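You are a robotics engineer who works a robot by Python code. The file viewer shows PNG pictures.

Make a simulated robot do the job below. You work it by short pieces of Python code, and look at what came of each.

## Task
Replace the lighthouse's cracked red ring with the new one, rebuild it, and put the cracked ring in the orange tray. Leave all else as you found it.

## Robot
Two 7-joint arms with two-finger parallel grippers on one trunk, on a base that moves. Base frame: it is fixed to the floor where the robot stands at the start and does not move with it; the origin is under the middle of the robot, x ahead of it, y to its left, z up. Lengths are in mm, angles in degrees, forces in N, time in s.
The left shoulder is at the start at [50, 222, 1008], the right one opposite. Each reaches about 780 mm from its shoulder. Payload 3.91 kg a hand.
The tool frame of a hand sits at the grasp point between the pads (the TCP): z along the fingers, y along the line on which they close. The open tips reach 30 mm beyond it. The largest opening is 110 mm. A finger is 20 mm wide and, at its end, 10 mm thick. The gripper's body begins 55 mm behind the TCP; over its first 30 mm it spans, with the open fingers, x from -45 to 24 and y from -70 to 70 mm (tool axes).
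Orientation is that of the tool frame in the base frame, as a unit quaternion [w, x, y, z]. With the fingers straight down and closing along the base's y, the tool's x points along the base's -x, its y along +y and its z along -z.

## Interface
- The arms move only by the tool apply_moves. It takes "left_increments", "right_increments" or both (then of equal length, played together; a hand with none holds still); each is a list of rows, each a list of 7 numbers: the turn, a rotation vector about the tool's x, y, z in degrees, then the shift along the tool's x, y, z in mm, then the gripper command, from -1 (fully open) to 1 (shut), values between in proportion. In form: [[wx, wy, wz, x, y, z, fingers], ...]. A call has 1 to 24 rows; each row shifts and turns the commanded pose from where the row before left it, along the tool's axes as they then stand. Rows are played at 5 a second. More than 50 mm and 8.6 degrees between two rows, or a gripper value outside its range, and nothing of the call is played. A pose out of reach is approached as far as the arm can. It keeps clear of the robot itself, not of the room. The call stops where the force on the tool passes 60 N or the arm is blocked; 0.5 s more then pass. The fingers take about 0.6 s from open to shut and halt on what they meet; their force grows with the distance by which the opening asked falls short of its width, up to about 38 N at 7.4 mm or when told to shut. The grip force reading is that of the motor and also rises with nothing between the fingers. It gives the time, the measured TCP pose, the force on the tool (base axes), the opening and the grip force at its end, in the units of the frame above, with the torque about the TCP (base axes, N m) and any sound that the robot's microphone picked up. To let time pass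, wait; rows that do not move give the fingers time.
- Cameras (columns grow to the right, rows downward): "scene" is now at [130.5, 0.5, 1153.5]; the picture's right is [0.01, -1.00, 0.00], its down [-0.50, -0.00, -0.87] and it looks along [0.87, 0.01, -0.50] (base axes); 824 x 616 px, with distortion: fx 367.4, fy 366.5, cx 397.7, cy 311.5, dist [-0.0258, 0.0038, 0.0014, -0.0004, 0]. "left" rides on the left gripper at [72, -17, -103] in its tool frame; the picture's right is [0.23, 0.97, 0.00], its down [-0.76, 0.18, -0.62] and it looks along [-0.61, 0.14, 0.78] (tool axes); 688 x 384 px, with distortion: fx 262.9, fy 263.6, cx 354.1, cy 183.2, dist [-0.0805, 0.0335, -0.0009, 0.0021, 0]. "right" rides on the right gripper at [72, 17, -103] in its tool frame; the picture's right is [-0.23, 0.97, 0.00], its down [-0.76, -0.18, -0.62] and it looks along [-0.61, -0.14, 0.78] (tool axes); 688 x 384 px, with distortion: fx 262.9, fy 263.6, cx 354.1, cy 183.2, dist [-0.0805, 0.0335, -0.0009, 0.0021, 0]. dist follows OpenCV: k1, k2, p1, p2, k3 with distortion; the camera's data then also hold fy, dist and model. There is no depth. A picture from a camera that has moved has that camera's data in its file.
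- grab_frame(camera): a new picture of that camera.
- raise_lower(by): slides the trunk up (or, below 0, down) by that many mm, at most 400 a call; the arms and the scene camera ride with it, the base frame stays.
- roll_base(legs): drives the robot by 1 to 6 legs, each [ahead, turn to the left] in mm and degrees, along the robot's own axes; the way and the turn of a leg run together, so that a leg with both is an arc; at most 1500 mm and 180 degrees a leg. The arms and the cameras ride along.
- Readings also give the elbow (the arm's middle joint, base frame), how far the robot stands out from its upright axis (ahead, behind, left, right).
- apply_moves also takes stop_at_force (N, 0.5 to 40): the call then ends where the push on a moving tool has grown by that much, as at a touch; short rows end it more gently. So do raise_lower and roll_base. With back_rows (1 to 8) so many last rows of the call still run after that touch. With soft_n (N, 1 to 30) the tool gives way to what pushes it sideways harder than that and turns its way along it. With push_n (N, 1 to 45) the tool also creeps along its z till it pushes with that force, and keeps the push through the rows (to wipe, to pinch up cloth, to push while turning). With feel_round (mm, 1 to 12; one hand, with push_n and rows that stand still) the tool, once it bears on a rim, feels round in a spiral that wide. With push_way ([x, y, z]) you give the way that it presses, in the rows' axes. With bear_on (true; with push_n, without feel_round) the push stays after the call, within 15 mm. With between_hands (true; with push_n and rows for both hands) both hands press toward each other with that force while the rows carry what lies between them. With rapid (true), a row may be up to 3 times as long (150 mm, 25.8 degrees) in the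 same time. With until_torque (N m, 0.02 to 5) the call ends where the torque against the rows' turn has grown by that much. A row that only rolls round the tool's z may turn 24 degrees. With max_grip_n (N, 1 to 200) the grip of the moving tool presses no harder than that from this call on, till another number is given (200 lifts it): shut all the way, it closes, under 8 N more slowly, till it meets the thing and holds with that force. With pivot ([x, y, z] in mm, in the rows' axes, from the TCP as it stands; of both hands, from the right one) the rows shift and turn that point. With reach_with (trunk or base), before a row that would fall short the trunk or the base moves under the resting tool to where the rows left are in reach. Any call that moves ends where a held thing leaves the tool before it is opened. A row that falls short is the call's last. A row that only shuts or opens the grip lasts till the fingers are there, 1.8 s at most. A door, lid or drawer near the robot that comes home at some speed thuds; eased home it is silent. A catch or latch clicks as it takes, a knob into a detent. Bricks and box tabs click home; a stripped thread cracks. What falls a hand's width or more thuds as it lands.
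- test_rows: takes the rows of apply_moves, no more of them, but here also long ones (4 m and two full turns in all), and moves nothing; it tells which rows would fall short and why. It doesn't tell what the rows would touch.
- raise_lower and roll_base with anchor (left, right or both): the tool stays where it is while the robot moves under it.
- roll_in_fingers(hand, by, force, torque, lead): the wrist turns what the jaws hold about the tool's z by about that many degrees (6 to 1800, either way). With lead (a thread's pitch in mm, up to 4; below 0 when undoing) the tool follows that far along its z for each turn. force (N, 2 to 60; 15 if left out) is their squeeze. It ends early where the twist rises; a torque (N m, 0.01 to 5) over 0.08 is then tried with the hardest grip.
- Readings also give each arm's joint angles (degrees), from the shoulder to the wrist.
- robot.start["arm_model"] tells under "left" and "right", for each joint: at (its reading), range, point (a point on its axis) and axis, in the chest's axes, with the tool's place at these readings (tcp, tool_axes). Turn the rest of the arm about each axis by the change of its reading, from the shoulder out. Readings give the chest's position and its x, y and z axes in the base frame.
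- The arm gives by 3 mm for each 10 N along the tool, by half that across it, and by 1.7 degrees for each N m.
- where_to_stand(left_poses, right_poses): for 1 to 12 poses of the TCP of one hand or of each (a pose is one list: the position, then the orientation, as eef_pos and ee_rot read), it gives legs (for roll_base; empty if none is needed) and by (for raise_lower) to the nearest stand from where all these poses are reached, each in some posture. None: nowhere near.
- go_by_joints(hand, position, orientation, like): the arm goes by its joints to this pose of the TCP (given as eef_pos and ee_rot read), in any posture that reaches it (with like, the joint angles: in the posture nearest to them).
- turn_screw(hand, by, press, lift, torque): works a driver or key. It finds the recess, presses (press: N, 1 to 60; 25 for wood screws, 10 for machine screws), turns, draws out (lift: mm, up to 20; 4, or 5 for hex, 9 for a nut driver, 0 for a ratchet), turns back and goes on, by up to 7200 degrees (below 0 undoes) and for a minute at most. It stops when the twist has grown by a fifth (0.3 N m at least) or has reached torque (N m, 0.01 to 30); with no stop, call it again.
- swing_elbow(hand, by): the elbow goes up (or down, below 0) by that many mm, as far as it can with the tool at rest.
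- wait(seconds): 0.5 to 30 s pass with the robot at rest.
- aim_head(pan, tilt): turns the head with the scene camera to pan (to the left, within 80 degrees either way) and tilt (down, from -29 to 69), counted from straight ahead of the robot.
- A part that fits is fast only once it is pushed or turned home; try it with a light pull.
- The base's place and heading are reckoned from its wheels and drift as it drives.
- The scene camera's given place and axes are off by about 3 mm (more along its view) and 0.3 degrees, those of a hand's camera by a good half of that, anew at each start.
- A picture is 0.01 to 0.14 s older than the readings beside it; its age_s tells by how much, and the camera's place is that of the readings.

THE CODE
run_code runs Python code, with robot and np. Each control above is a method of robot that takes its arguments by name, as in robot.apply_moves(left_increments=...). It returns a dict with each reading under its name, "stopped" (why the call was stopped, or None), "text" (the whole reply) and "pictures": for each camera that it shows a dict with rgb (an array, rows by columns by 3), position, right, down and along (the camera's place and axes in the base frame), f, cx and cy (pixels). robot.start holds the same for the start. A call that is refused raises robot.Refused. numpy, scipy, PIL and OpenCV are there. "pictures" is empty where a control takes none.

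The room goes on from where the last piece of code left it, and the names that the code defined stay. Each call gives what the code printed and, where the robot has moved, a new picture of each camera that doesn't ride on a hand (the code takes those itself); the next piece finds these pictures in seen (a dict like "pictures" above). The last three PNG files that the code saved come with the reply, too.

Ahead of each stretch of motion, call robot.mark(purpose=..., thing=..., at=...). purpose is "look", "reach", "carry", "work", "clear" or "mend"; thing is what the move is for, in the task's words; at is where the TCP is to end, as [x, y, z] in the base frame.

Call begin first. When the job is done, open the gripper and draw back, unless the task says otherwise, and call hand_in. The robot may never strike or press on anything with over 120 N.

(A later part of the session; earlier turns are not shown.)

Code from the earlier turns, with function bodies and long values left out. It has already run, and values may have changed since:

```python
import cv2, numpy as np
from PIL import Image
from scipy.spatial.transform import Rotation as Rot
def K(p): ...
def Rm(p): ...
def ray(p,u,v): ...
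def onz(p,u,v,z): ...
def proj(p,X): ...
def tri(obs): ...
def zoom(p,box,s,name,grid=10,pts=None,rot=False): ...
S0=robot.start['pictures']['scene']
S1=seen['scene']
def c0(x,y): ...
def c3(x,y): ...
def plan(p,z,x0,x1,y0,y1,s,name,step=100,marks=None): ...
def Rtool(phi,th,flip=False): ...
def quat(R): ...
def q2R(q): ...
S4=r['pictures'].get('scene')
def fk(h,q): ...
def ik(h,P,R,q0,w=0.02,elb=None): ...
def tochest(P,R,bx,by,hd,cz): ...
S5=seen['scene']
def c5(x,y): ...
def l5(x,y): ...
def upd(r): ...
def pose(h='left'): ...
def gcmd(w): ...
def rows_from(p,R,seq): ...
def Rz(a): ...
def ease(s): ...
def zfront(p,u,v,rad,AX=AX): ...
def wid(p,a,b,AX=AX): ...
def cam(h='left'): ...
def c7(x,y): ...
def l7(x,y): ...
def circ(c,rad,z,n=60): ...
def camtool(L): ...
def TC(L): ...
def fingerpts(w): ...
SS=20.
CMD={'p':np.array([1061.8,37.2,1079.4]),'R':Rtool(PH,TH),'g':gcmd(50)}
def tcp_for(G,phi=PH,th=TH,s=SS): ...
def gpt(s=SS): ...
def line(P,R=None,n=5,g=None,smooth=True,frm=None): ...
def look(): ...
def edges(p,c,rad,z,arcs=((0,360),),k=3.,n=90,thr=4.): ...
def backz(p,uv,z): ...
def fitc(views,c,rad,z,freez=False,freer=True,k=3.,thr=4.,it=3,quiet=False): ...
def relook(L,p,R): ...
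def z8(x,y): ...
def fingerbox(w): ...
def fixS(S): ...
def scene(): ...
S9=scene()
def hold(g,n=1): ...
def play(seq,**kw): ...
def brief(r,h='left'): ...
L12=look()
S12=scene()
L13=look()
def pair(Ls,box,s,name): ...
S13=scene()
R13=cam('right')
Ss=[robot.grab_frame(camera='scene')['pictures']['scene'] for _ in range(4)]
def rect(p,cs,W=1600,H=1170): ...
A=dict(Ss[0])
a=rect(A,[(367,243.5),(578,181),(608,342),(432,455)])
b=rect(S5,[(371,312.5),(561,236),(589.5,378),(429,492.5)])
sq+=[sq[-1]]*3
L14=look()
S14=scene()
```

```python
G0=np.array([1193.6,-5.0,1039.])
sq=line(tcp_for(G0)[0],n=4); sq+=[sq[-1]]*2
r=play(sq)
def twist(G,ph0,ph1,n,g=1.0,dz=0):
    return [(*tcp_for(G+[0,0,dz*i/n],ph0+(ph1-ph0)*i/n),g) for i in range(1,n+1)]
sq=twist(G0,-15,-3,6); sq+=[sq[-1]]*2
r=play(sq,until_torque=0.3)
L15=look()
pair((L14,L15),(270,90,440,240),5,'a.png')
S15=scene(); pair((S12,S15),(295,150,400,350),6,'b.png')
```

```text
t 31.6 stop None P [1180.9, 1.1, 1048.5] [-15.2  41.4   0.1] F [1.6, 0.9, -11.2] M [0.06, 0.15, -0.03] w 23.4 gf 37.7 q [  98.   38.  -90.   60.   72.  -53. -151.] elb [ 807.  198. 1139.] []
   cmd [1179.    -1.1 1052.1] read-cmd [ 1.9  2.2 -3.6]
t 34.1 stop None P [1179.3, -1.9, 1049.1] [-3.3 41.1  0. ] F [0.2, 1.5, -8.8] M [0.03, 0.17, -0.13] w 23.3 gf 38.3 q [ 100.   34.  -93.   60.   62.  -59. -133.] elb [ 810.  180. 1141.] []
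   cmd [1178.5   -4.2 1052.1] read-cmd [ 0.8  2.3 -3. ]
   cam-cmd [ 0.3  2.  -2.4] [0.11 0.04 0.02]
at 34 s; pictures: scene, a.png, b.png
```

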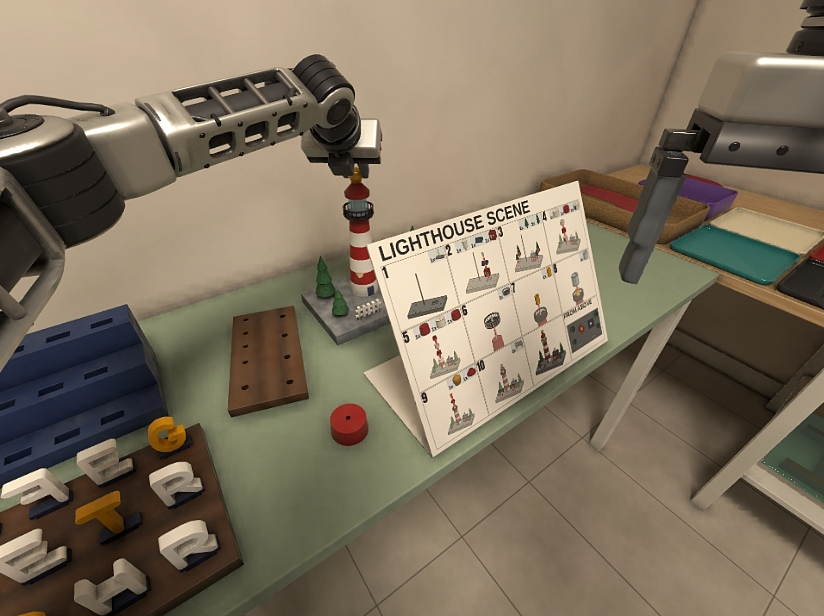

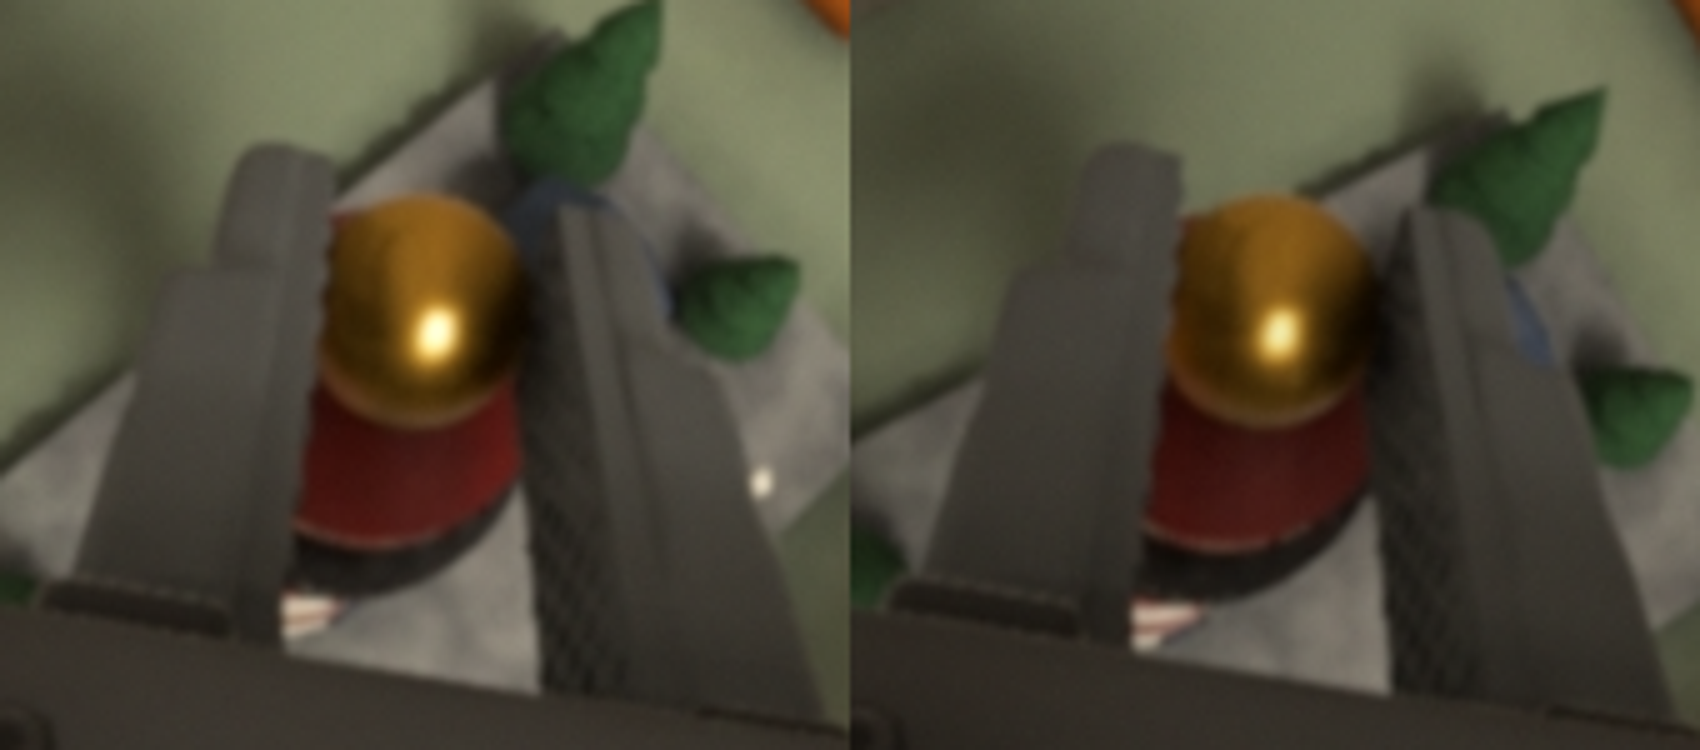

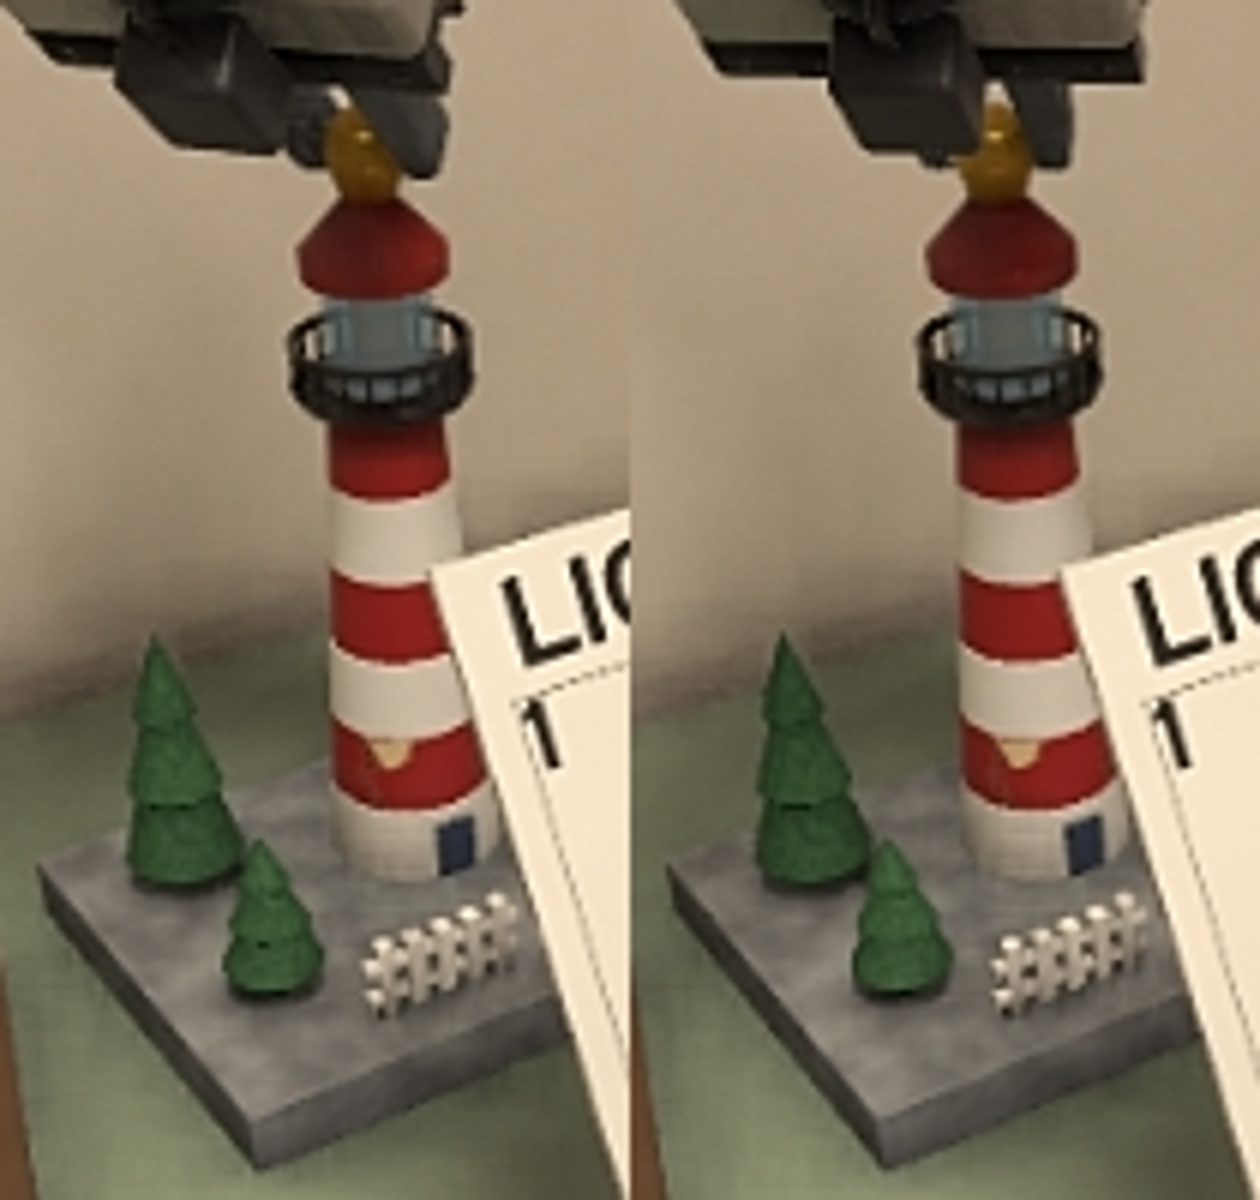

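```python
sq=twist(G0,-3,22,10); sq+=[sq[-1]]*3
print(robot.test_rows(left_increments=rows_from(CMD['p'],CMD['R'],sq))['text'])
r=play(sq,until_torque=0.3)
L16=look()
pair((L15,L16),(270,90,440,240),5,'a.png')
S16=scene(); pair((S9,S15,S16),(335,150,385,225),11,'b.png')
```

```text
every row is in reach
t 36.8 stop None P [1180.2, -8.9, 1048.6] [22.1 41.1  0.1] F [2.0, 0.6, -7.9] M [0.02, 0.0, -0.04] w 23.3 gf 37.9 q [ 100.   20.  -96.   45.   54.  -73. -112.] elb [ 816.  110. 1150.] []
   cmd [1179.6  -10.7 1052.1] read-cmd [ 0.6  1.8 -3.5]
   cam-cmd [ 0.3  0.8 -2.4] [-0.1   0.24  0.2 ]
at 37 s; pictures: scene, a.png, b.png
```

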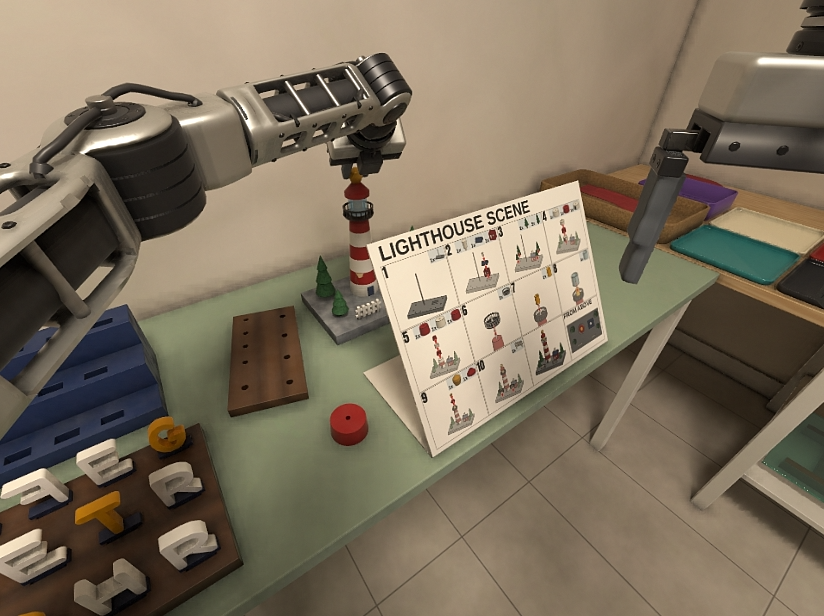

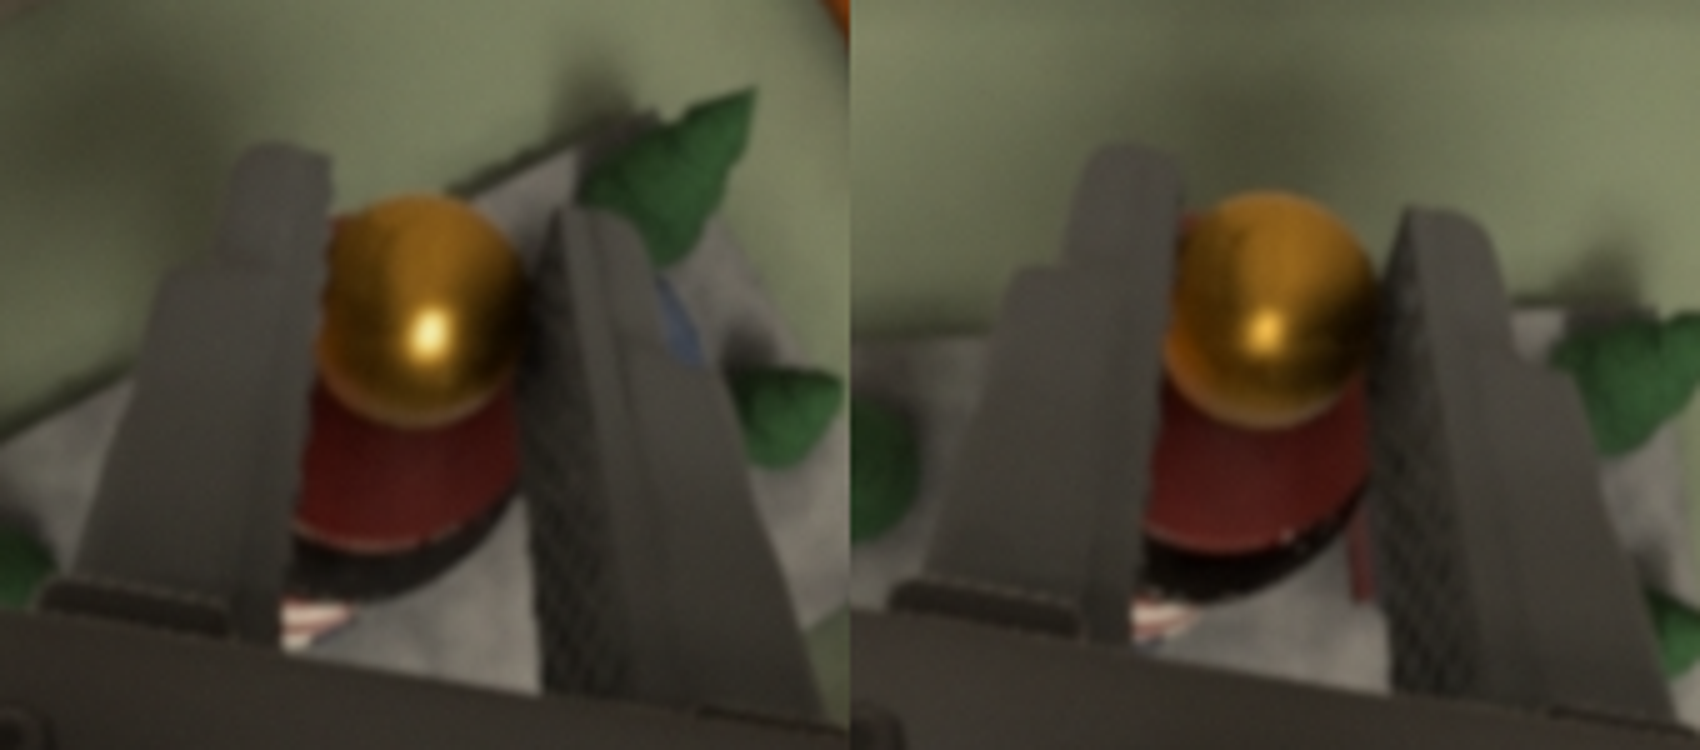

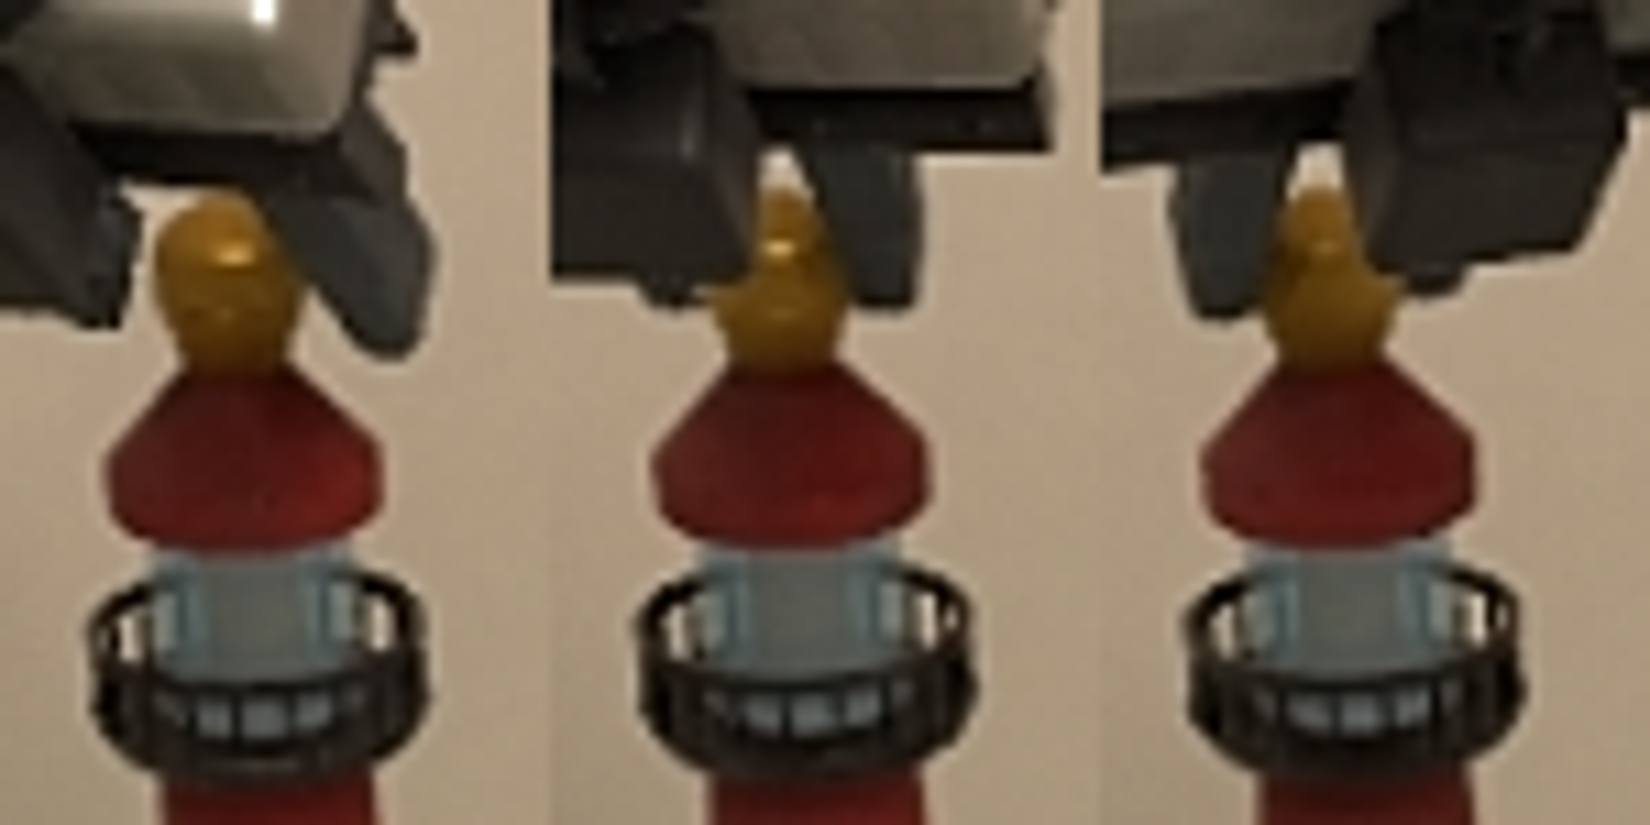

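```python
print(S0['position'],S1['position'],S4['position'] if S4 else None, S5['position'])
TLc=np.array([941,-51,1025.]);BLc=np.array([818,-141,766.]);TRc=TLc+(np.array([1062,-475,768.])-BLc)
def sheetdist(P):
    u=TRc-TLc;v=BLc-TLc;P=np.atleast_2d(P)
    a=np.clip((P-TLc)@u/(u@u),0,1);b=np.clip((P-TLc)@v/(v@v),0,1)
    return np.linalg.norm(P-(TLc+a[:,None]*u+b[:,None]*v),axis=1).min()
def study(bx,by,hd,cz,items,q0=np.array([85,40,-95,80,60,-55,-120.])):
    print('stand',bx,by,hd,cz,'n',round(bx*.784+by*.621))
    for nm,g,phi,th,fl in items:
        R=Rtool(phi,th,fl);P=np.array(g)-20*R[:,2]
        Pc,Rc=tochest(P,R,bx,by,hd,cz)
        q,e=ik('left',Pc,Rc,q0)
        J=Rot.from_euler('z',hd,degrees=True).apply(fk('left',q)[2])+[bx,by,cz]
        print('  ',nm,phi,th,q.round(),round(e,1),'elb',J[3].round(),'sheet',round(sheetdist(np.linspace(J[3],J[5],20))))
items=[('knob',(1193,-5,1060),0,90,False),('top',(1193,-5,1060),-15,41,False),('low',(1193,-5,833),-15,41,False),
('board far',(1090,182,803),0,41,False),('board near',(920,121,803),0,41,False),('new',(860,-19,786),-15,41,False),('front',(790,40,786),-15,41,False),('front',(790,40,786),15,41,False)]
for st in ((526,-236,-16,1230),(526,-236,-16,1150),(490,-190,-28,1230),(490,-190,-28,1150),(470,-165,-36,1200)):
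    study(*st,items)
```

```text
[ 130.5    0.5 1153.5] [  99.3  -70.5 1161.3] None [ 538.7 -100.  1340.7]
stand 526 -236 -16 1230 n 266
   knob 0 90 [  92.   40.  -85.   43.   87.  -96. -161.] 0.0 elb [ 915.   67. 1242.] sheet 246
   top -15 41 [  88.   74.  -94.   99.   60.  -42. -141.] 0.0 elb [ 809.  207. 1226.] sheet 217
   low -15 41 [  52.   59.  -85.   76.   21.  -19. -112.] 0.0 elb [ 832.  163. 1126.] sheet 128
   board far 0 41 [ 32.  79. -83.  82. -31. -18. -49.] 0.1 elb [ 757.  229. 1166.] sheet 247
   board near 0 41 [  50.   87. -126.  114.  -44.  -51.  -38.] 0.0 elb [ 733.  244. 1200.] sheet 245
   new -15 41 [  41.   70. -125.  122.  -45.  -67.  -52.] 0.0 elb [ 776.  208. 1133.] sheet 211
   front -15 41 [  38.   74. -139.  120.  -60.  -75.  -41.] 0.0 elb [ 758.  222. 1145.] sheet 301
   front 15 41 [  30.   62. -127.  124.  -34.  -98.  -34.] 0.0 elb [ 770.  192. 1093.] sheet 258
stand 526 -236 -16 1150 n 266
   knob 0 90 [ 101.   36.  -84.   34.   85. -104. -165.] 0.0 elb [ 918.   46. 1200.] sheet 202
   top -15 41 [  95.   74.  -88.   98.   69.  -54. -148.] 0.0 elb [ 809.  206. 1160.] sheet 211
   low -15 41 [  69.   67.  -96.   88.   35.  -25. -119.] 0.0 elb [ 829.  185. 1099.] sheet 133
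   board far 0 41 [  70.   90. -112.   96.   -2.  -17.  -77.] 0.1 elb [ 730.  246. 1137.] sheet 248
   board near 0 41 [  96.  120. -147.  129.  -18.  -32.  -87.] 0.0 elb [ 578.  255. 1119.] sheet 245
   new -15 41 [  48.   84. -126.  139.  -42.  -64.  -63.] 0.0 elb [ 742.  239. 1110.] sheet 211
   front -15 41 [  42.   94. -138.  136.  -66.  -65.  -50.] 0.0 elb [ 702.  254. 1145.] sheet 301
   front 15 41 [  36.   74. -131.  142.  -38. -101.  -42.] 0.0 elb [ 758.  221. 1063.] sheet 258
stand 490 -190 -28 1230 n 266
   knob 0 90 [  93.   51.  -86.   45.   87.  -96. -158.] 0.0 elb [ 919.   83. 1242.] sheet 252
   top -15 41 [  87.   84.  -93.  100.   57.  -44. -136.] 0.0 elb [ 819.  220. 1227.] sheet 217
   low -15 41 [ 47.  67. -83.  78.  13. -21. -97.] 0.0 elb [ 851.  172. 1141.] sheet 131
   board far 0 41 [  49.   85. -111.   85.  -36.  -27.  -30.] 0.1 elb [ 803.  229. 1195.] sheet 246
   board near 0 41 [  47.   88. -130.  116.  -40.  -61.  -32.] 0.0 elb [ 788.  240. 1203.] sheet 245
   new -15 41 [  39.   69. -125.  123.  -40.  -77.  -47.] 0.0 elb [ 826.  190. 1126.] sheet 211
   front -15 41 [  32.   69. -137.  121.  -52.  -88.  -37.] 0.0 elb [ 812.  199. 1121.] sheet 284
   front 15 41 [  27.   59. -124.  125.  -25. -106.  -27.] 0.0 elb [ 814.  169. 1076.] sheet 246
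stand 490 -190 -28 1150 n 266
   knob 0 90 [ 102.   47.  -85.   37.   84. -105. -162.] 0.0 elb [ 922.   63. 1197.] sheet 207
   top -15 41 [  95.   84.  -86.  100.   66.  -56. -145.] 0.0 elb [ 821.  219. 1156.] sheet 212
   low -15 41 [  67.   76.  -97.   90.   29.  -26. -108.] 0.0 elb [ 845.  195. 1113.] sheet 135
   board far 0 41 [ 109.  107. -145.   99.   11.  -22.  -98.] 0.0 elb [ 713.  269. 1109.] sheet 248
   board near 0 41 [  91.  125. -147.  131.  -24.  -38.  -77.] 0.0 elb [ 611.  279. 1130.] sheet 245
   new -15 41 [  46.   82. -127.  140.  -39.  -76.  -57.] 0.0 elb [ 804.  226. 1103.] sheet 211
   front -15 41 [  38.   86. -141.  138.  -59.  -82.  -46.] 0.0 elb [ 785.  240. 1114.] sheet 301
   front 15 41 [  32.   68. -128.  142.  -29. -112.  -34.] 0.0 elb [ 816.  195. 1038.] sheet 250
stand 470 -165 -36 1200 n 266
   knob 0 90 [  97.   59.  -86.   45.   85. -100. -158.] 0.0 elb [ 922.   83. 1223.] sheet 238
   top -15 41 [  89.   93.  -90.  101.   60.  -49. -139.] 0.0 elb [ 821.  224. 1200.] sheet 217
   low -15 41 [ 54.  78. -93.  84.  12. -22. -88.] 0.0 elb [ 864.  178. 1150.] sheet 133
   board far 0 41 [  90.   99. -147.   92.  -29.  -26.  -40.] 0.1 elb [ 788.  244. 1183.] sheet 247
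   board near 0 41 [  54.   97. -136.  123.  -39.  -63.  -32.] 0.0 elb [ 795.  241. 1201.] sheet 245
   new -15 41 [  40.   74. -127.  129.  -37.  -82.  -45.] 0.0 elb [ 850.  182. 1117.] sheet 211
   front -15 41 [  31.   72. -138.  128.  -51.  -94.  -35.] 0.0 elb [ 838.  187. 1102.] sheet 263
   front 15 41 [  27.   62. -123.  132.  -21. -112.  -23.] 0.0 elb [ 840.  155. 1057.] sheet 225
at 37 s; pictures: none, as the robot has not moved
```

```python
from scipy.interpolate import PchipInterpolator, CubicSpline
def cur_angles():
    R=CMD['R'];y=R[:,1]; ph=np.degrees(np.arctan2(y[0],-y[1])); 
    h=np.array([np.cos(np.radians(ph)),np.sin(np.radians(ph)),0]); th=np.degrees(np.arctan2(-R[2,2],R[:,2]@h))
    return ph,th
def path(way,v=32.,w=6.5,s=SS,nmin=3):
    """way: list of (G, phi, theta, opening or None); G is the grip point, s beyond the TCP. Smooth curve through them."""
    ph,th=cur_angles()
    A=[np.r_[gpt(s),ph,th,CMD['g']]]
    for G,ph,th,g in way: A.append(np.r_[G,ph,th,A[-1][5] if g is None else g])
    A=np.array(A); d=np.diff(A,axis=0)
    seg=np.maximum(np.maximum(np.linalg.norm(d[:,:3],axis=1)/v,np.linalg.norm(d[:,3:5],axis=1)/w),1.0)
    T=np.r_[0,np.cumsum(seg)]; f=PchipInterpolator(T,A)
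    n=max(nmin,int(np.ceil(T[-1]*1.15+1)))
    while True:
        u=np.arange(n+1)/n; a=min(.5,2.2/n)
        vel=np.minimum(1,np.minimum((u[1:]+u[:-1])/2,1-(u[1:]+u[:-1])/2)/a+.1); t=np.cumsum(vel)/vel.sum()*T[-1]
        seq=[(*tcp_for(x[:3],x[3],x[4],s),float(np.clip(x[5],-1,1))) for x in f(np.minimum(t,T[-1]))]
        rw=np.array(rows_from(CMD['p'],CMD['R'],seq))
        if np.linalg.norm(rw[:,:3],axis=1).max()<8.4 and np.linalg.norm(rw[:,3:6],axis=1).max()<49: return seq
        n+=1
def test(seq): print(len(seq),'rows:',robot.test_rows(left_increments=rows_from(CMD['p'],CMD['R'],seq[:24]))['text'])
print(cur_angles(),gpt())
robot.mark(purpose='clear',thing='gold knob of the lighthouse',at=[1071,172,1042])
r=play([(CMD['p']-[0,0,3],CMD['R'],gcmd(44))]+[(CMD['p']-[0,0,3],CMD['R'],gcmd(44))]*1)
G=gpt()
sq=path([(G+[-20,-7,28],20,44,None),([1125,50,1075],12,65,None),([1071,172,1022],4,90,None)])
test(sq)
r=play(sq)
robot.mark(purpose='reach',thing='gold knob of the lighthouse, from above',at=[1193,-5,1110])
r=upd(robot.raise_lower(by=70)); brief(r); print(r['chest position'],r['robot x, y, heading'])
```

```text
(np.float64(22.0), np.float64(41.0)) [1193.6   -5.  1039. ]
t 37.8 stop None P [1178.8, -9.8, 1048.8] [22.1 41.1  0.1] F [-0.3, 0.1, 0.1] M [0.0, 0.02, -0.03] w 44.6 gf 0.0 q [ 100.   20.  -96.   46.   54.  -73. -112.] elb [ 819.  113. 1150.] []
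   cmd [1179.6  -10.7 1049.1] read-cmd [-0.8  0.9 -0.3]
12 rows: every row is in reach
t 40.8 stop None P [1069.3, 170.4, 1042.9] [-88.1  89.9   0.1] F [0.3, -0.2, -0.7] M [0.05, -0.03, -0.01] w 44.6 gf 0.1 q [ 103.   41.  -85.   39.   86. -106. -162.] elb [ 796.  217. 1154.] []
   cmd [1071.  172. 1042.] read-cmd [-1.7 -1.6  0.9]
t 42.2 stop None P [1069.0, 171.5, 1112.9] [-133.    89.8    0.1] F [0.2, 0.8, 0.0] M [-0.03, -0.04, -0.01] w 44.6 gf 0.0 q [ 104.   41.  -88.   39.   88. -105. -162.] elb [ 794.  220. 1227.] []
[414.8, -90.6, 1171.2] [414.1, -92.3, -16.1]
at 42 s; pictures: scene
```

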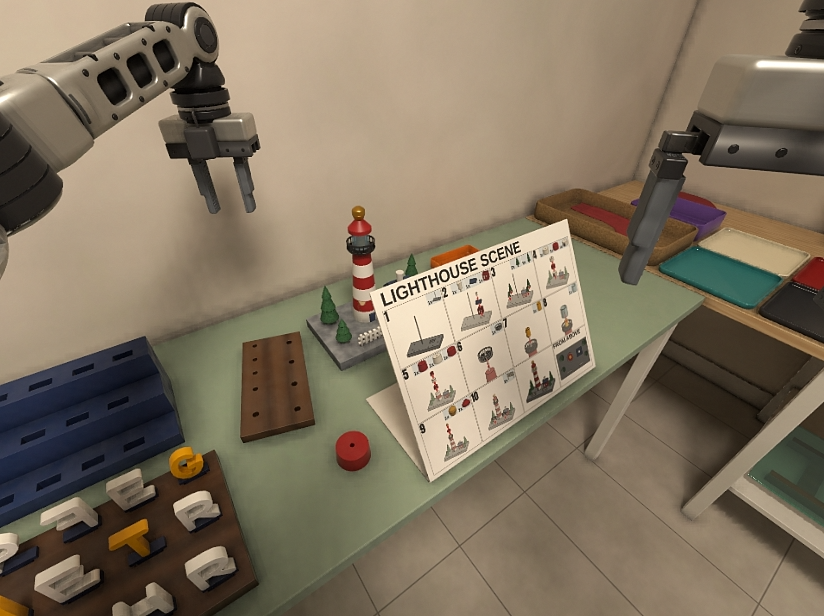

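```python
S17=scene(); L17=cam()
r=upd(robot.roll_base(legs=[[0,-35.5],[172,0],[0,31.5]])); brief(r); print(r['chest position'],r['robot x, y, heading'])
L18=cam(); S18=scene()
print(camtool(L18)[0], Rot.from_matrix(camtool(L18)[1]).as_euler('xyz',degrees=True), Rot.from_matrix(pose()[1]).as_euler('xyz',degrees=True))
zoom(L18,(0,0,688,384),2,'a.png',50)
```

```text
t 47.4 stop None P [1185.9, 4.9, 1113.9] [-44.4  89.8   0.1] F [-0.2, 0.0, 0.4] M [-0.01, 0.01, 0.0] w 44.6 gf 0.1 q [ 104.   41.  -87.   40.   88. -105. -162.] elb [ 911.   65. 1230.] []
[519.8, -225.7, 1171.2] [517.3, -224.4, -18.4]
[1186.20392683    4.79679731 1115.16238022] [179.96976341  -0.03710467   1.39715752] [179.88416188  -0.11331719   1.26057086]
at 47 s; pictures: scene, a.png
```

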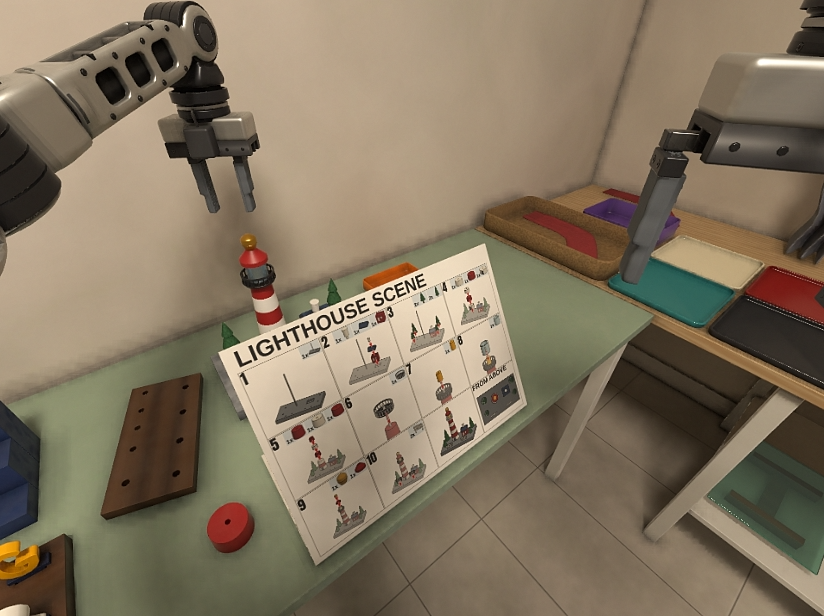

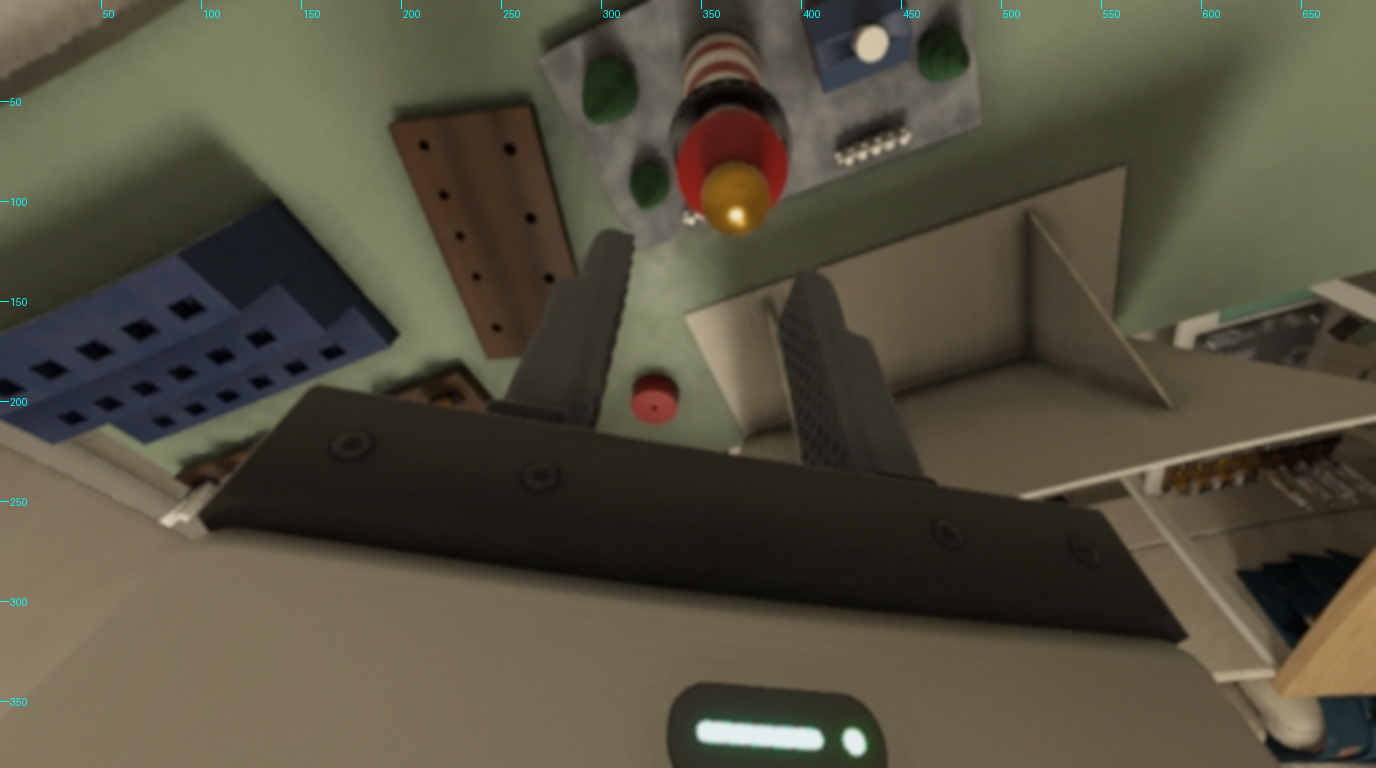

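```python
CMD['p']=np.array([1185.8,4.7,1113.0]);CMD['R']=Rtool(1.35,90)
L18=look()
k0=onz(L18,368,99,1033); print(k0)
xk,Ek=fitc([(L18,((0,360),))],k0,13.3,1033)
xr,Er=fitc([(L18,((-130,130),))],k0,23,998)
xg,Eg=fitc([(L18,((-100,100),))],k0,27.5,960)
xb,Eb=fitc([(L18,((-70,70),))],k0,28,785,k=2,freer=False)
zoom(L18,(310,5,430,135),8,'a.png',10,pts=np.concatenate([Ek[0],Er[0],Eg[0],Eb[0]]))
zoom(S18,(200,170,320,340),7,'b.png',10,pts=np.concatenate([proj(S18,CMD['p']+fingerbox(44.6)@CMD['R'].T),proj(S18,circ(k0,13,1033,20))]))
```

```text
cam-cmd [0.4 0.1 2.2] [-0.03 -0.04  0.05]
[1193.00916371   -3.82357869 1033.        ]
fit x,y,r,z [1192.54   -3.34   13.1  1033.  ] n 83 med 0.3
fit x,y,r,z [1192.5    -3.71   23.09  998.  ] n 63 med 0.5
fit x,y,r,z [1191.24   -3.85   28.94  960.  ] n 50 med 0.17
fit x,y,r,z [1192.86   -3.38   28.    785.  ] n 33 med 0.2
at 47 s; pictures: a.png, b.png
```

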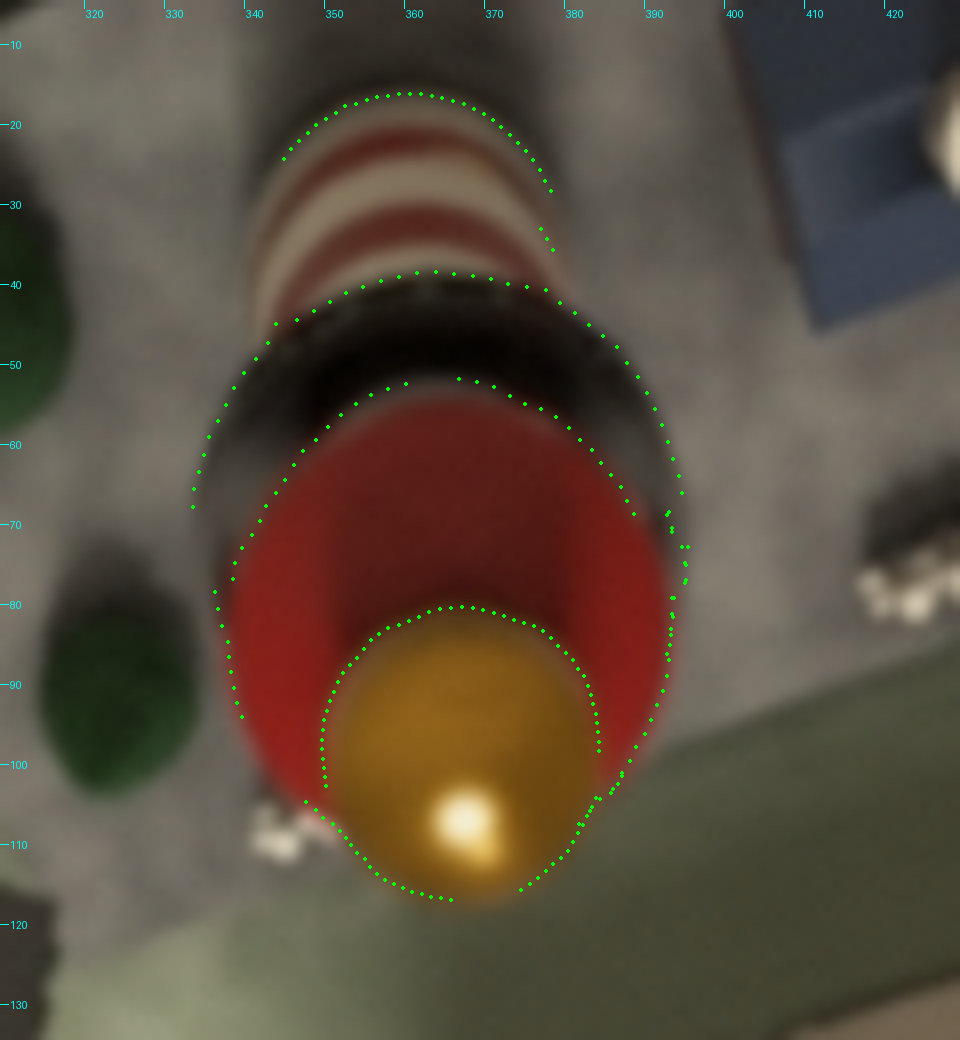

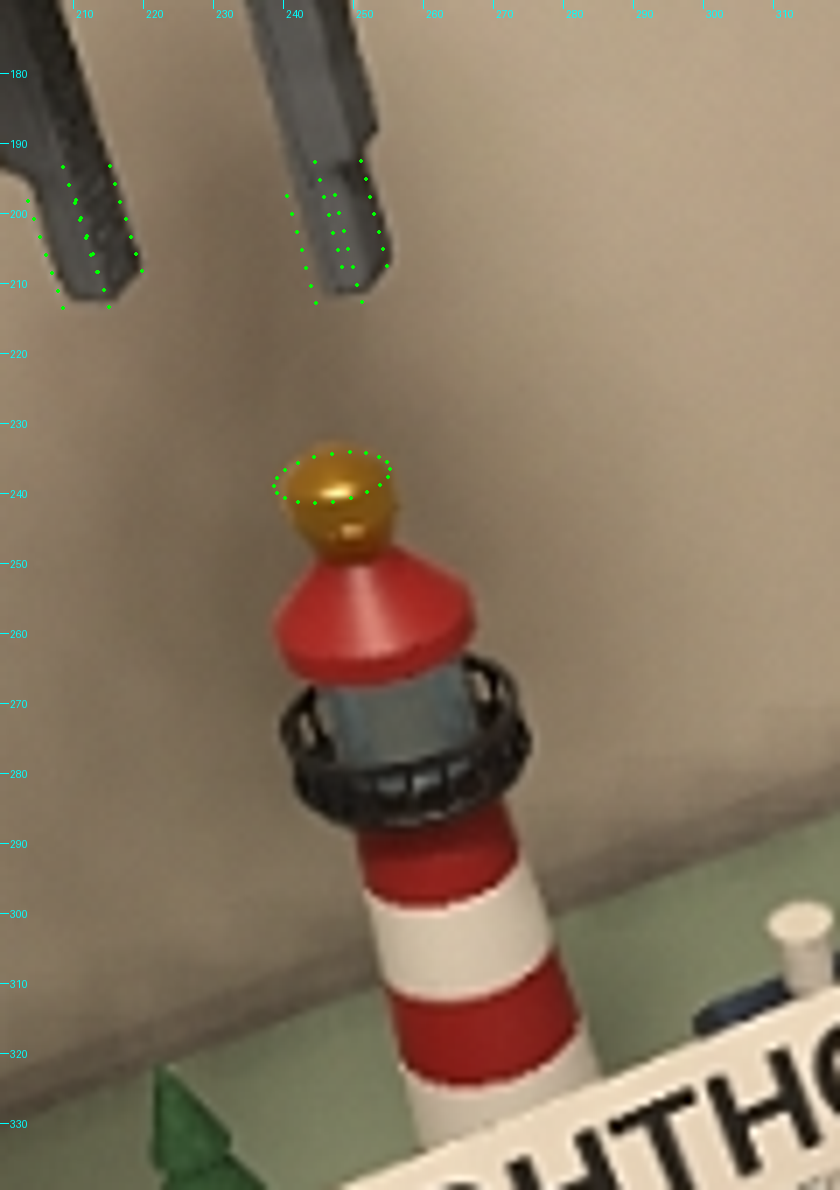

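```python
AX=np.array([1192.2,-3.5])
robot.mark(purpose='reach',thing='gold knob of the lighthouse',at=[1192.2,-3.5,1050])
sq=path([([AX[0],AX[1],1062],0,90,None),([AX[0],AX[1],1030],0,90,gcmd(38))],v=20)
r=play(sq)
L19=look();S19=scene()
xk,Ek=fitc([(L19,((0,360),))],AX,13.1,1032)
xr,Er=fitc([(L19,((-50,50),))],AX,23,993,freer=False)
xb,Eb=fitc([(L19,((-70,70),))],AX,28,785,k=2,freer=False)
zoom(L19,(290,10,430,200),6,'a.png',10,pts=np.concatenate([Ek[0],Er[0],Eb[0],proj(L19,CMD['p']+fingerpts(38)@CMD['R'].T)]))
zoom(S19,(210,200,290,300),10,'b.png',10,pts=np.concatenate([proj(S19,CMD['p']+fingerbox(38)@CMD['R'].T)]))
```

```text
t 49.1 stop None P [1194.2, -2.6, 1050.7] [-45.2  89.8   0.1] F [0.5, -0.6, 0.7] M [-0.01, -0.01, 0.0] w 37.5 gf 0.1 q [  96.   42.  -86.   43.   87.  -99. -161.] elb [ 918.   72. 1197.] []
   cmd [1192.2   -3.5 1050. ] read-cmd [2.  0.9 0.7]
   cam-cmd [2.2 0.8 1.1] [-0.   -0.1  -0.23]
fit x,y,r,z [1194.18   -3.22   11.94 1032.  ] n 71 med 0.3
fit x,y,r,z [1190.6    -3.77   23.    993.  ] n 25 med 0.05
fit x,y,r,z [1191.97   -3.51   28.    785.  ] n 33 med 0.15
at 49 s; pictures: scene, a.png, b.png
```

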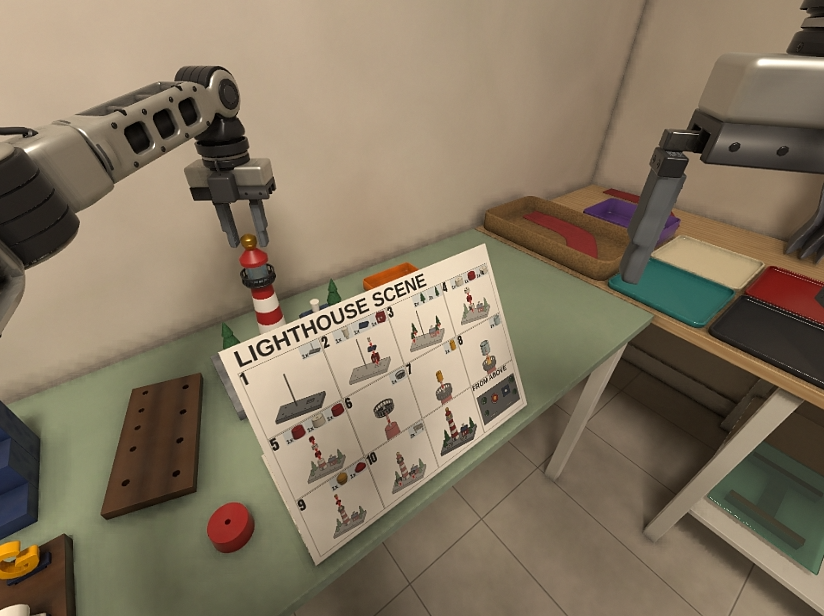

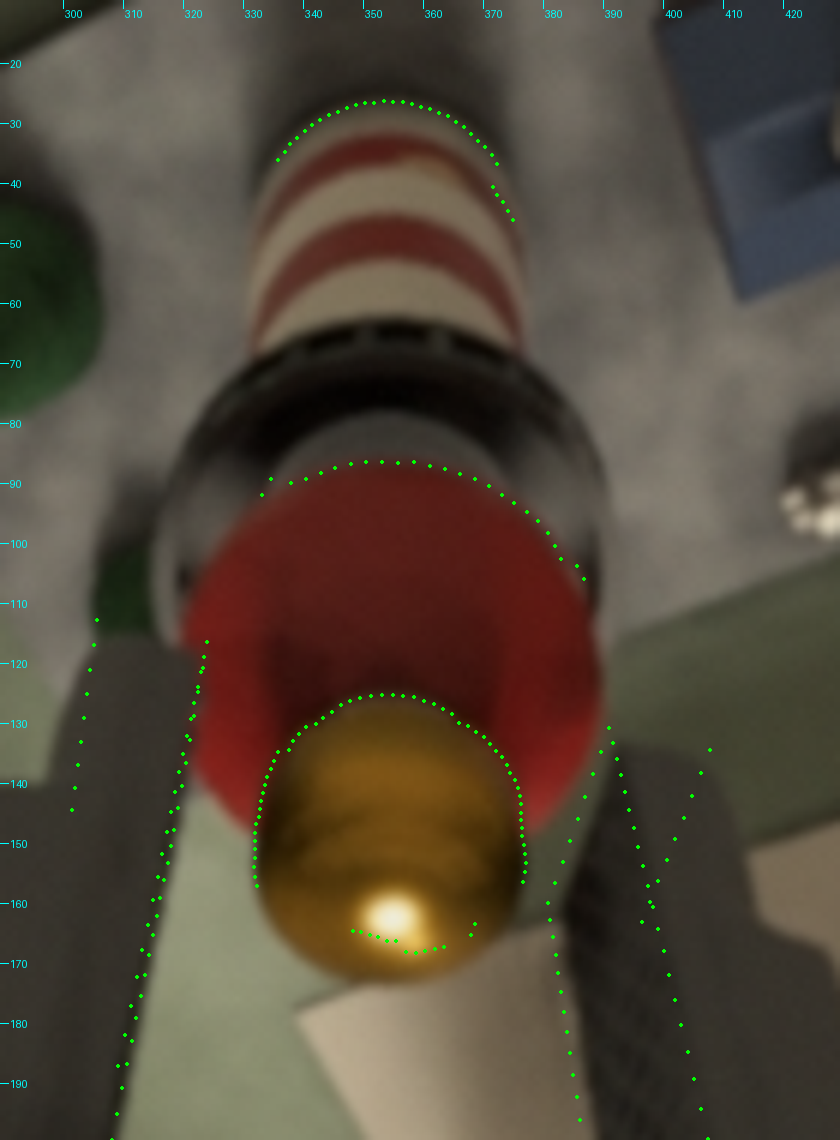

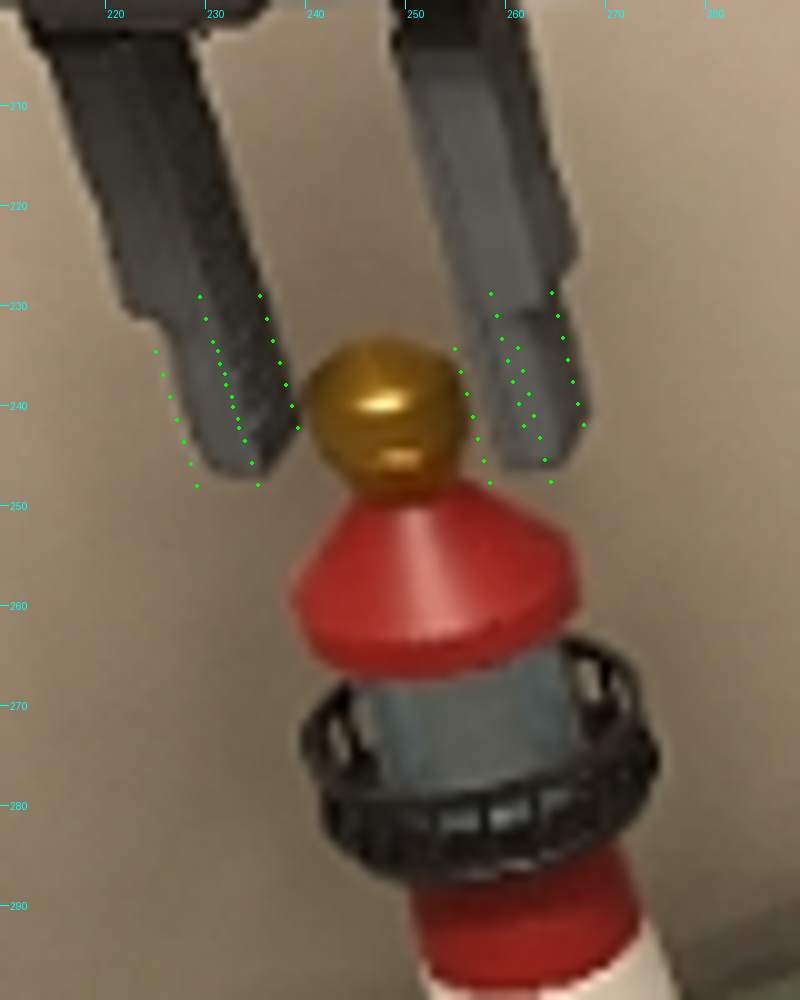

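```python
print(proj(L19,[[1192.2,-3.5,1032],[1191.2,-3.5,1032],[1192.2,-3.5,1030]]), onz(L19,354.3,151.5,1031))
robot.mark(purpose='work',thing='unscrew the gold knob',at=[1192,-3.5,1051])
def roll(ph0,ph1,dz=0.,g=1.0,step=20.,dxy=(0,0)):
    n=int(np.ceil(abs(ph1-ph0)/step))
    return [(CMD['p']+np.array([dxy[0],dxy[1],dz])*i/n,Rtool(ph0+(ph1-ph0)*i/n,90),g) for i in range(1,n+1)]
def pure(seq,**kw):
    return play(seq,**kw)
r=play(line(CMD['p']+[-0.6,0,0],n=1,g=CMD['g'])+[(CMD['p']+[-0.6,0,0],CMD['R'],1.0)],max_grip_n=20)
sq=roll(0,90); sq+=[sq[-1]]*3
r=play(sq)
L20=look(); pair((L19,L20),(270,10,440,220),5,'a.png')
```

```text
[[354.02771662 150.47832753]
 [353.60553978 152.03612681]
 [354.02173524 148.53719702]] [1191.01158378   -3.93040815 1031.        ]
t 50.2 stop None P [1193.7, -2.8, 1050.7] [-0.2 89.9 -0. ] F [-0.2, 0.9, 1.3] M [-0.01, -0.01, -0.01] w 24.6 gf 17.6 q [  96.   42.  -86.   43.   87.  -99. -161.] elb [ 917.   71. 1198.] []
   cmd [1191.6   -3.5 1050. ] read-cmd [2.1 0.7 0.7]
t 51.9 stop None P [1191.9, -1.7, 1050.5] [ 0. 90.  0.] F [-3.5, 1.9, -1.0] M [0.06, -0.02, -0.04] w 24.5 gf 17.0 q [  96.   42.  -85.   43.   86. -100.  -71.] elb [ 915.   72. 1194.] []
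   cmd [1191.6   -3.5 1050. ] read-cmd [0.3 1.8 0.5]
   cam-cmd [-0.6  1.6  0.3] [-0.    0.25  0.16]
at 52 s; pictures: scene, a.png
```

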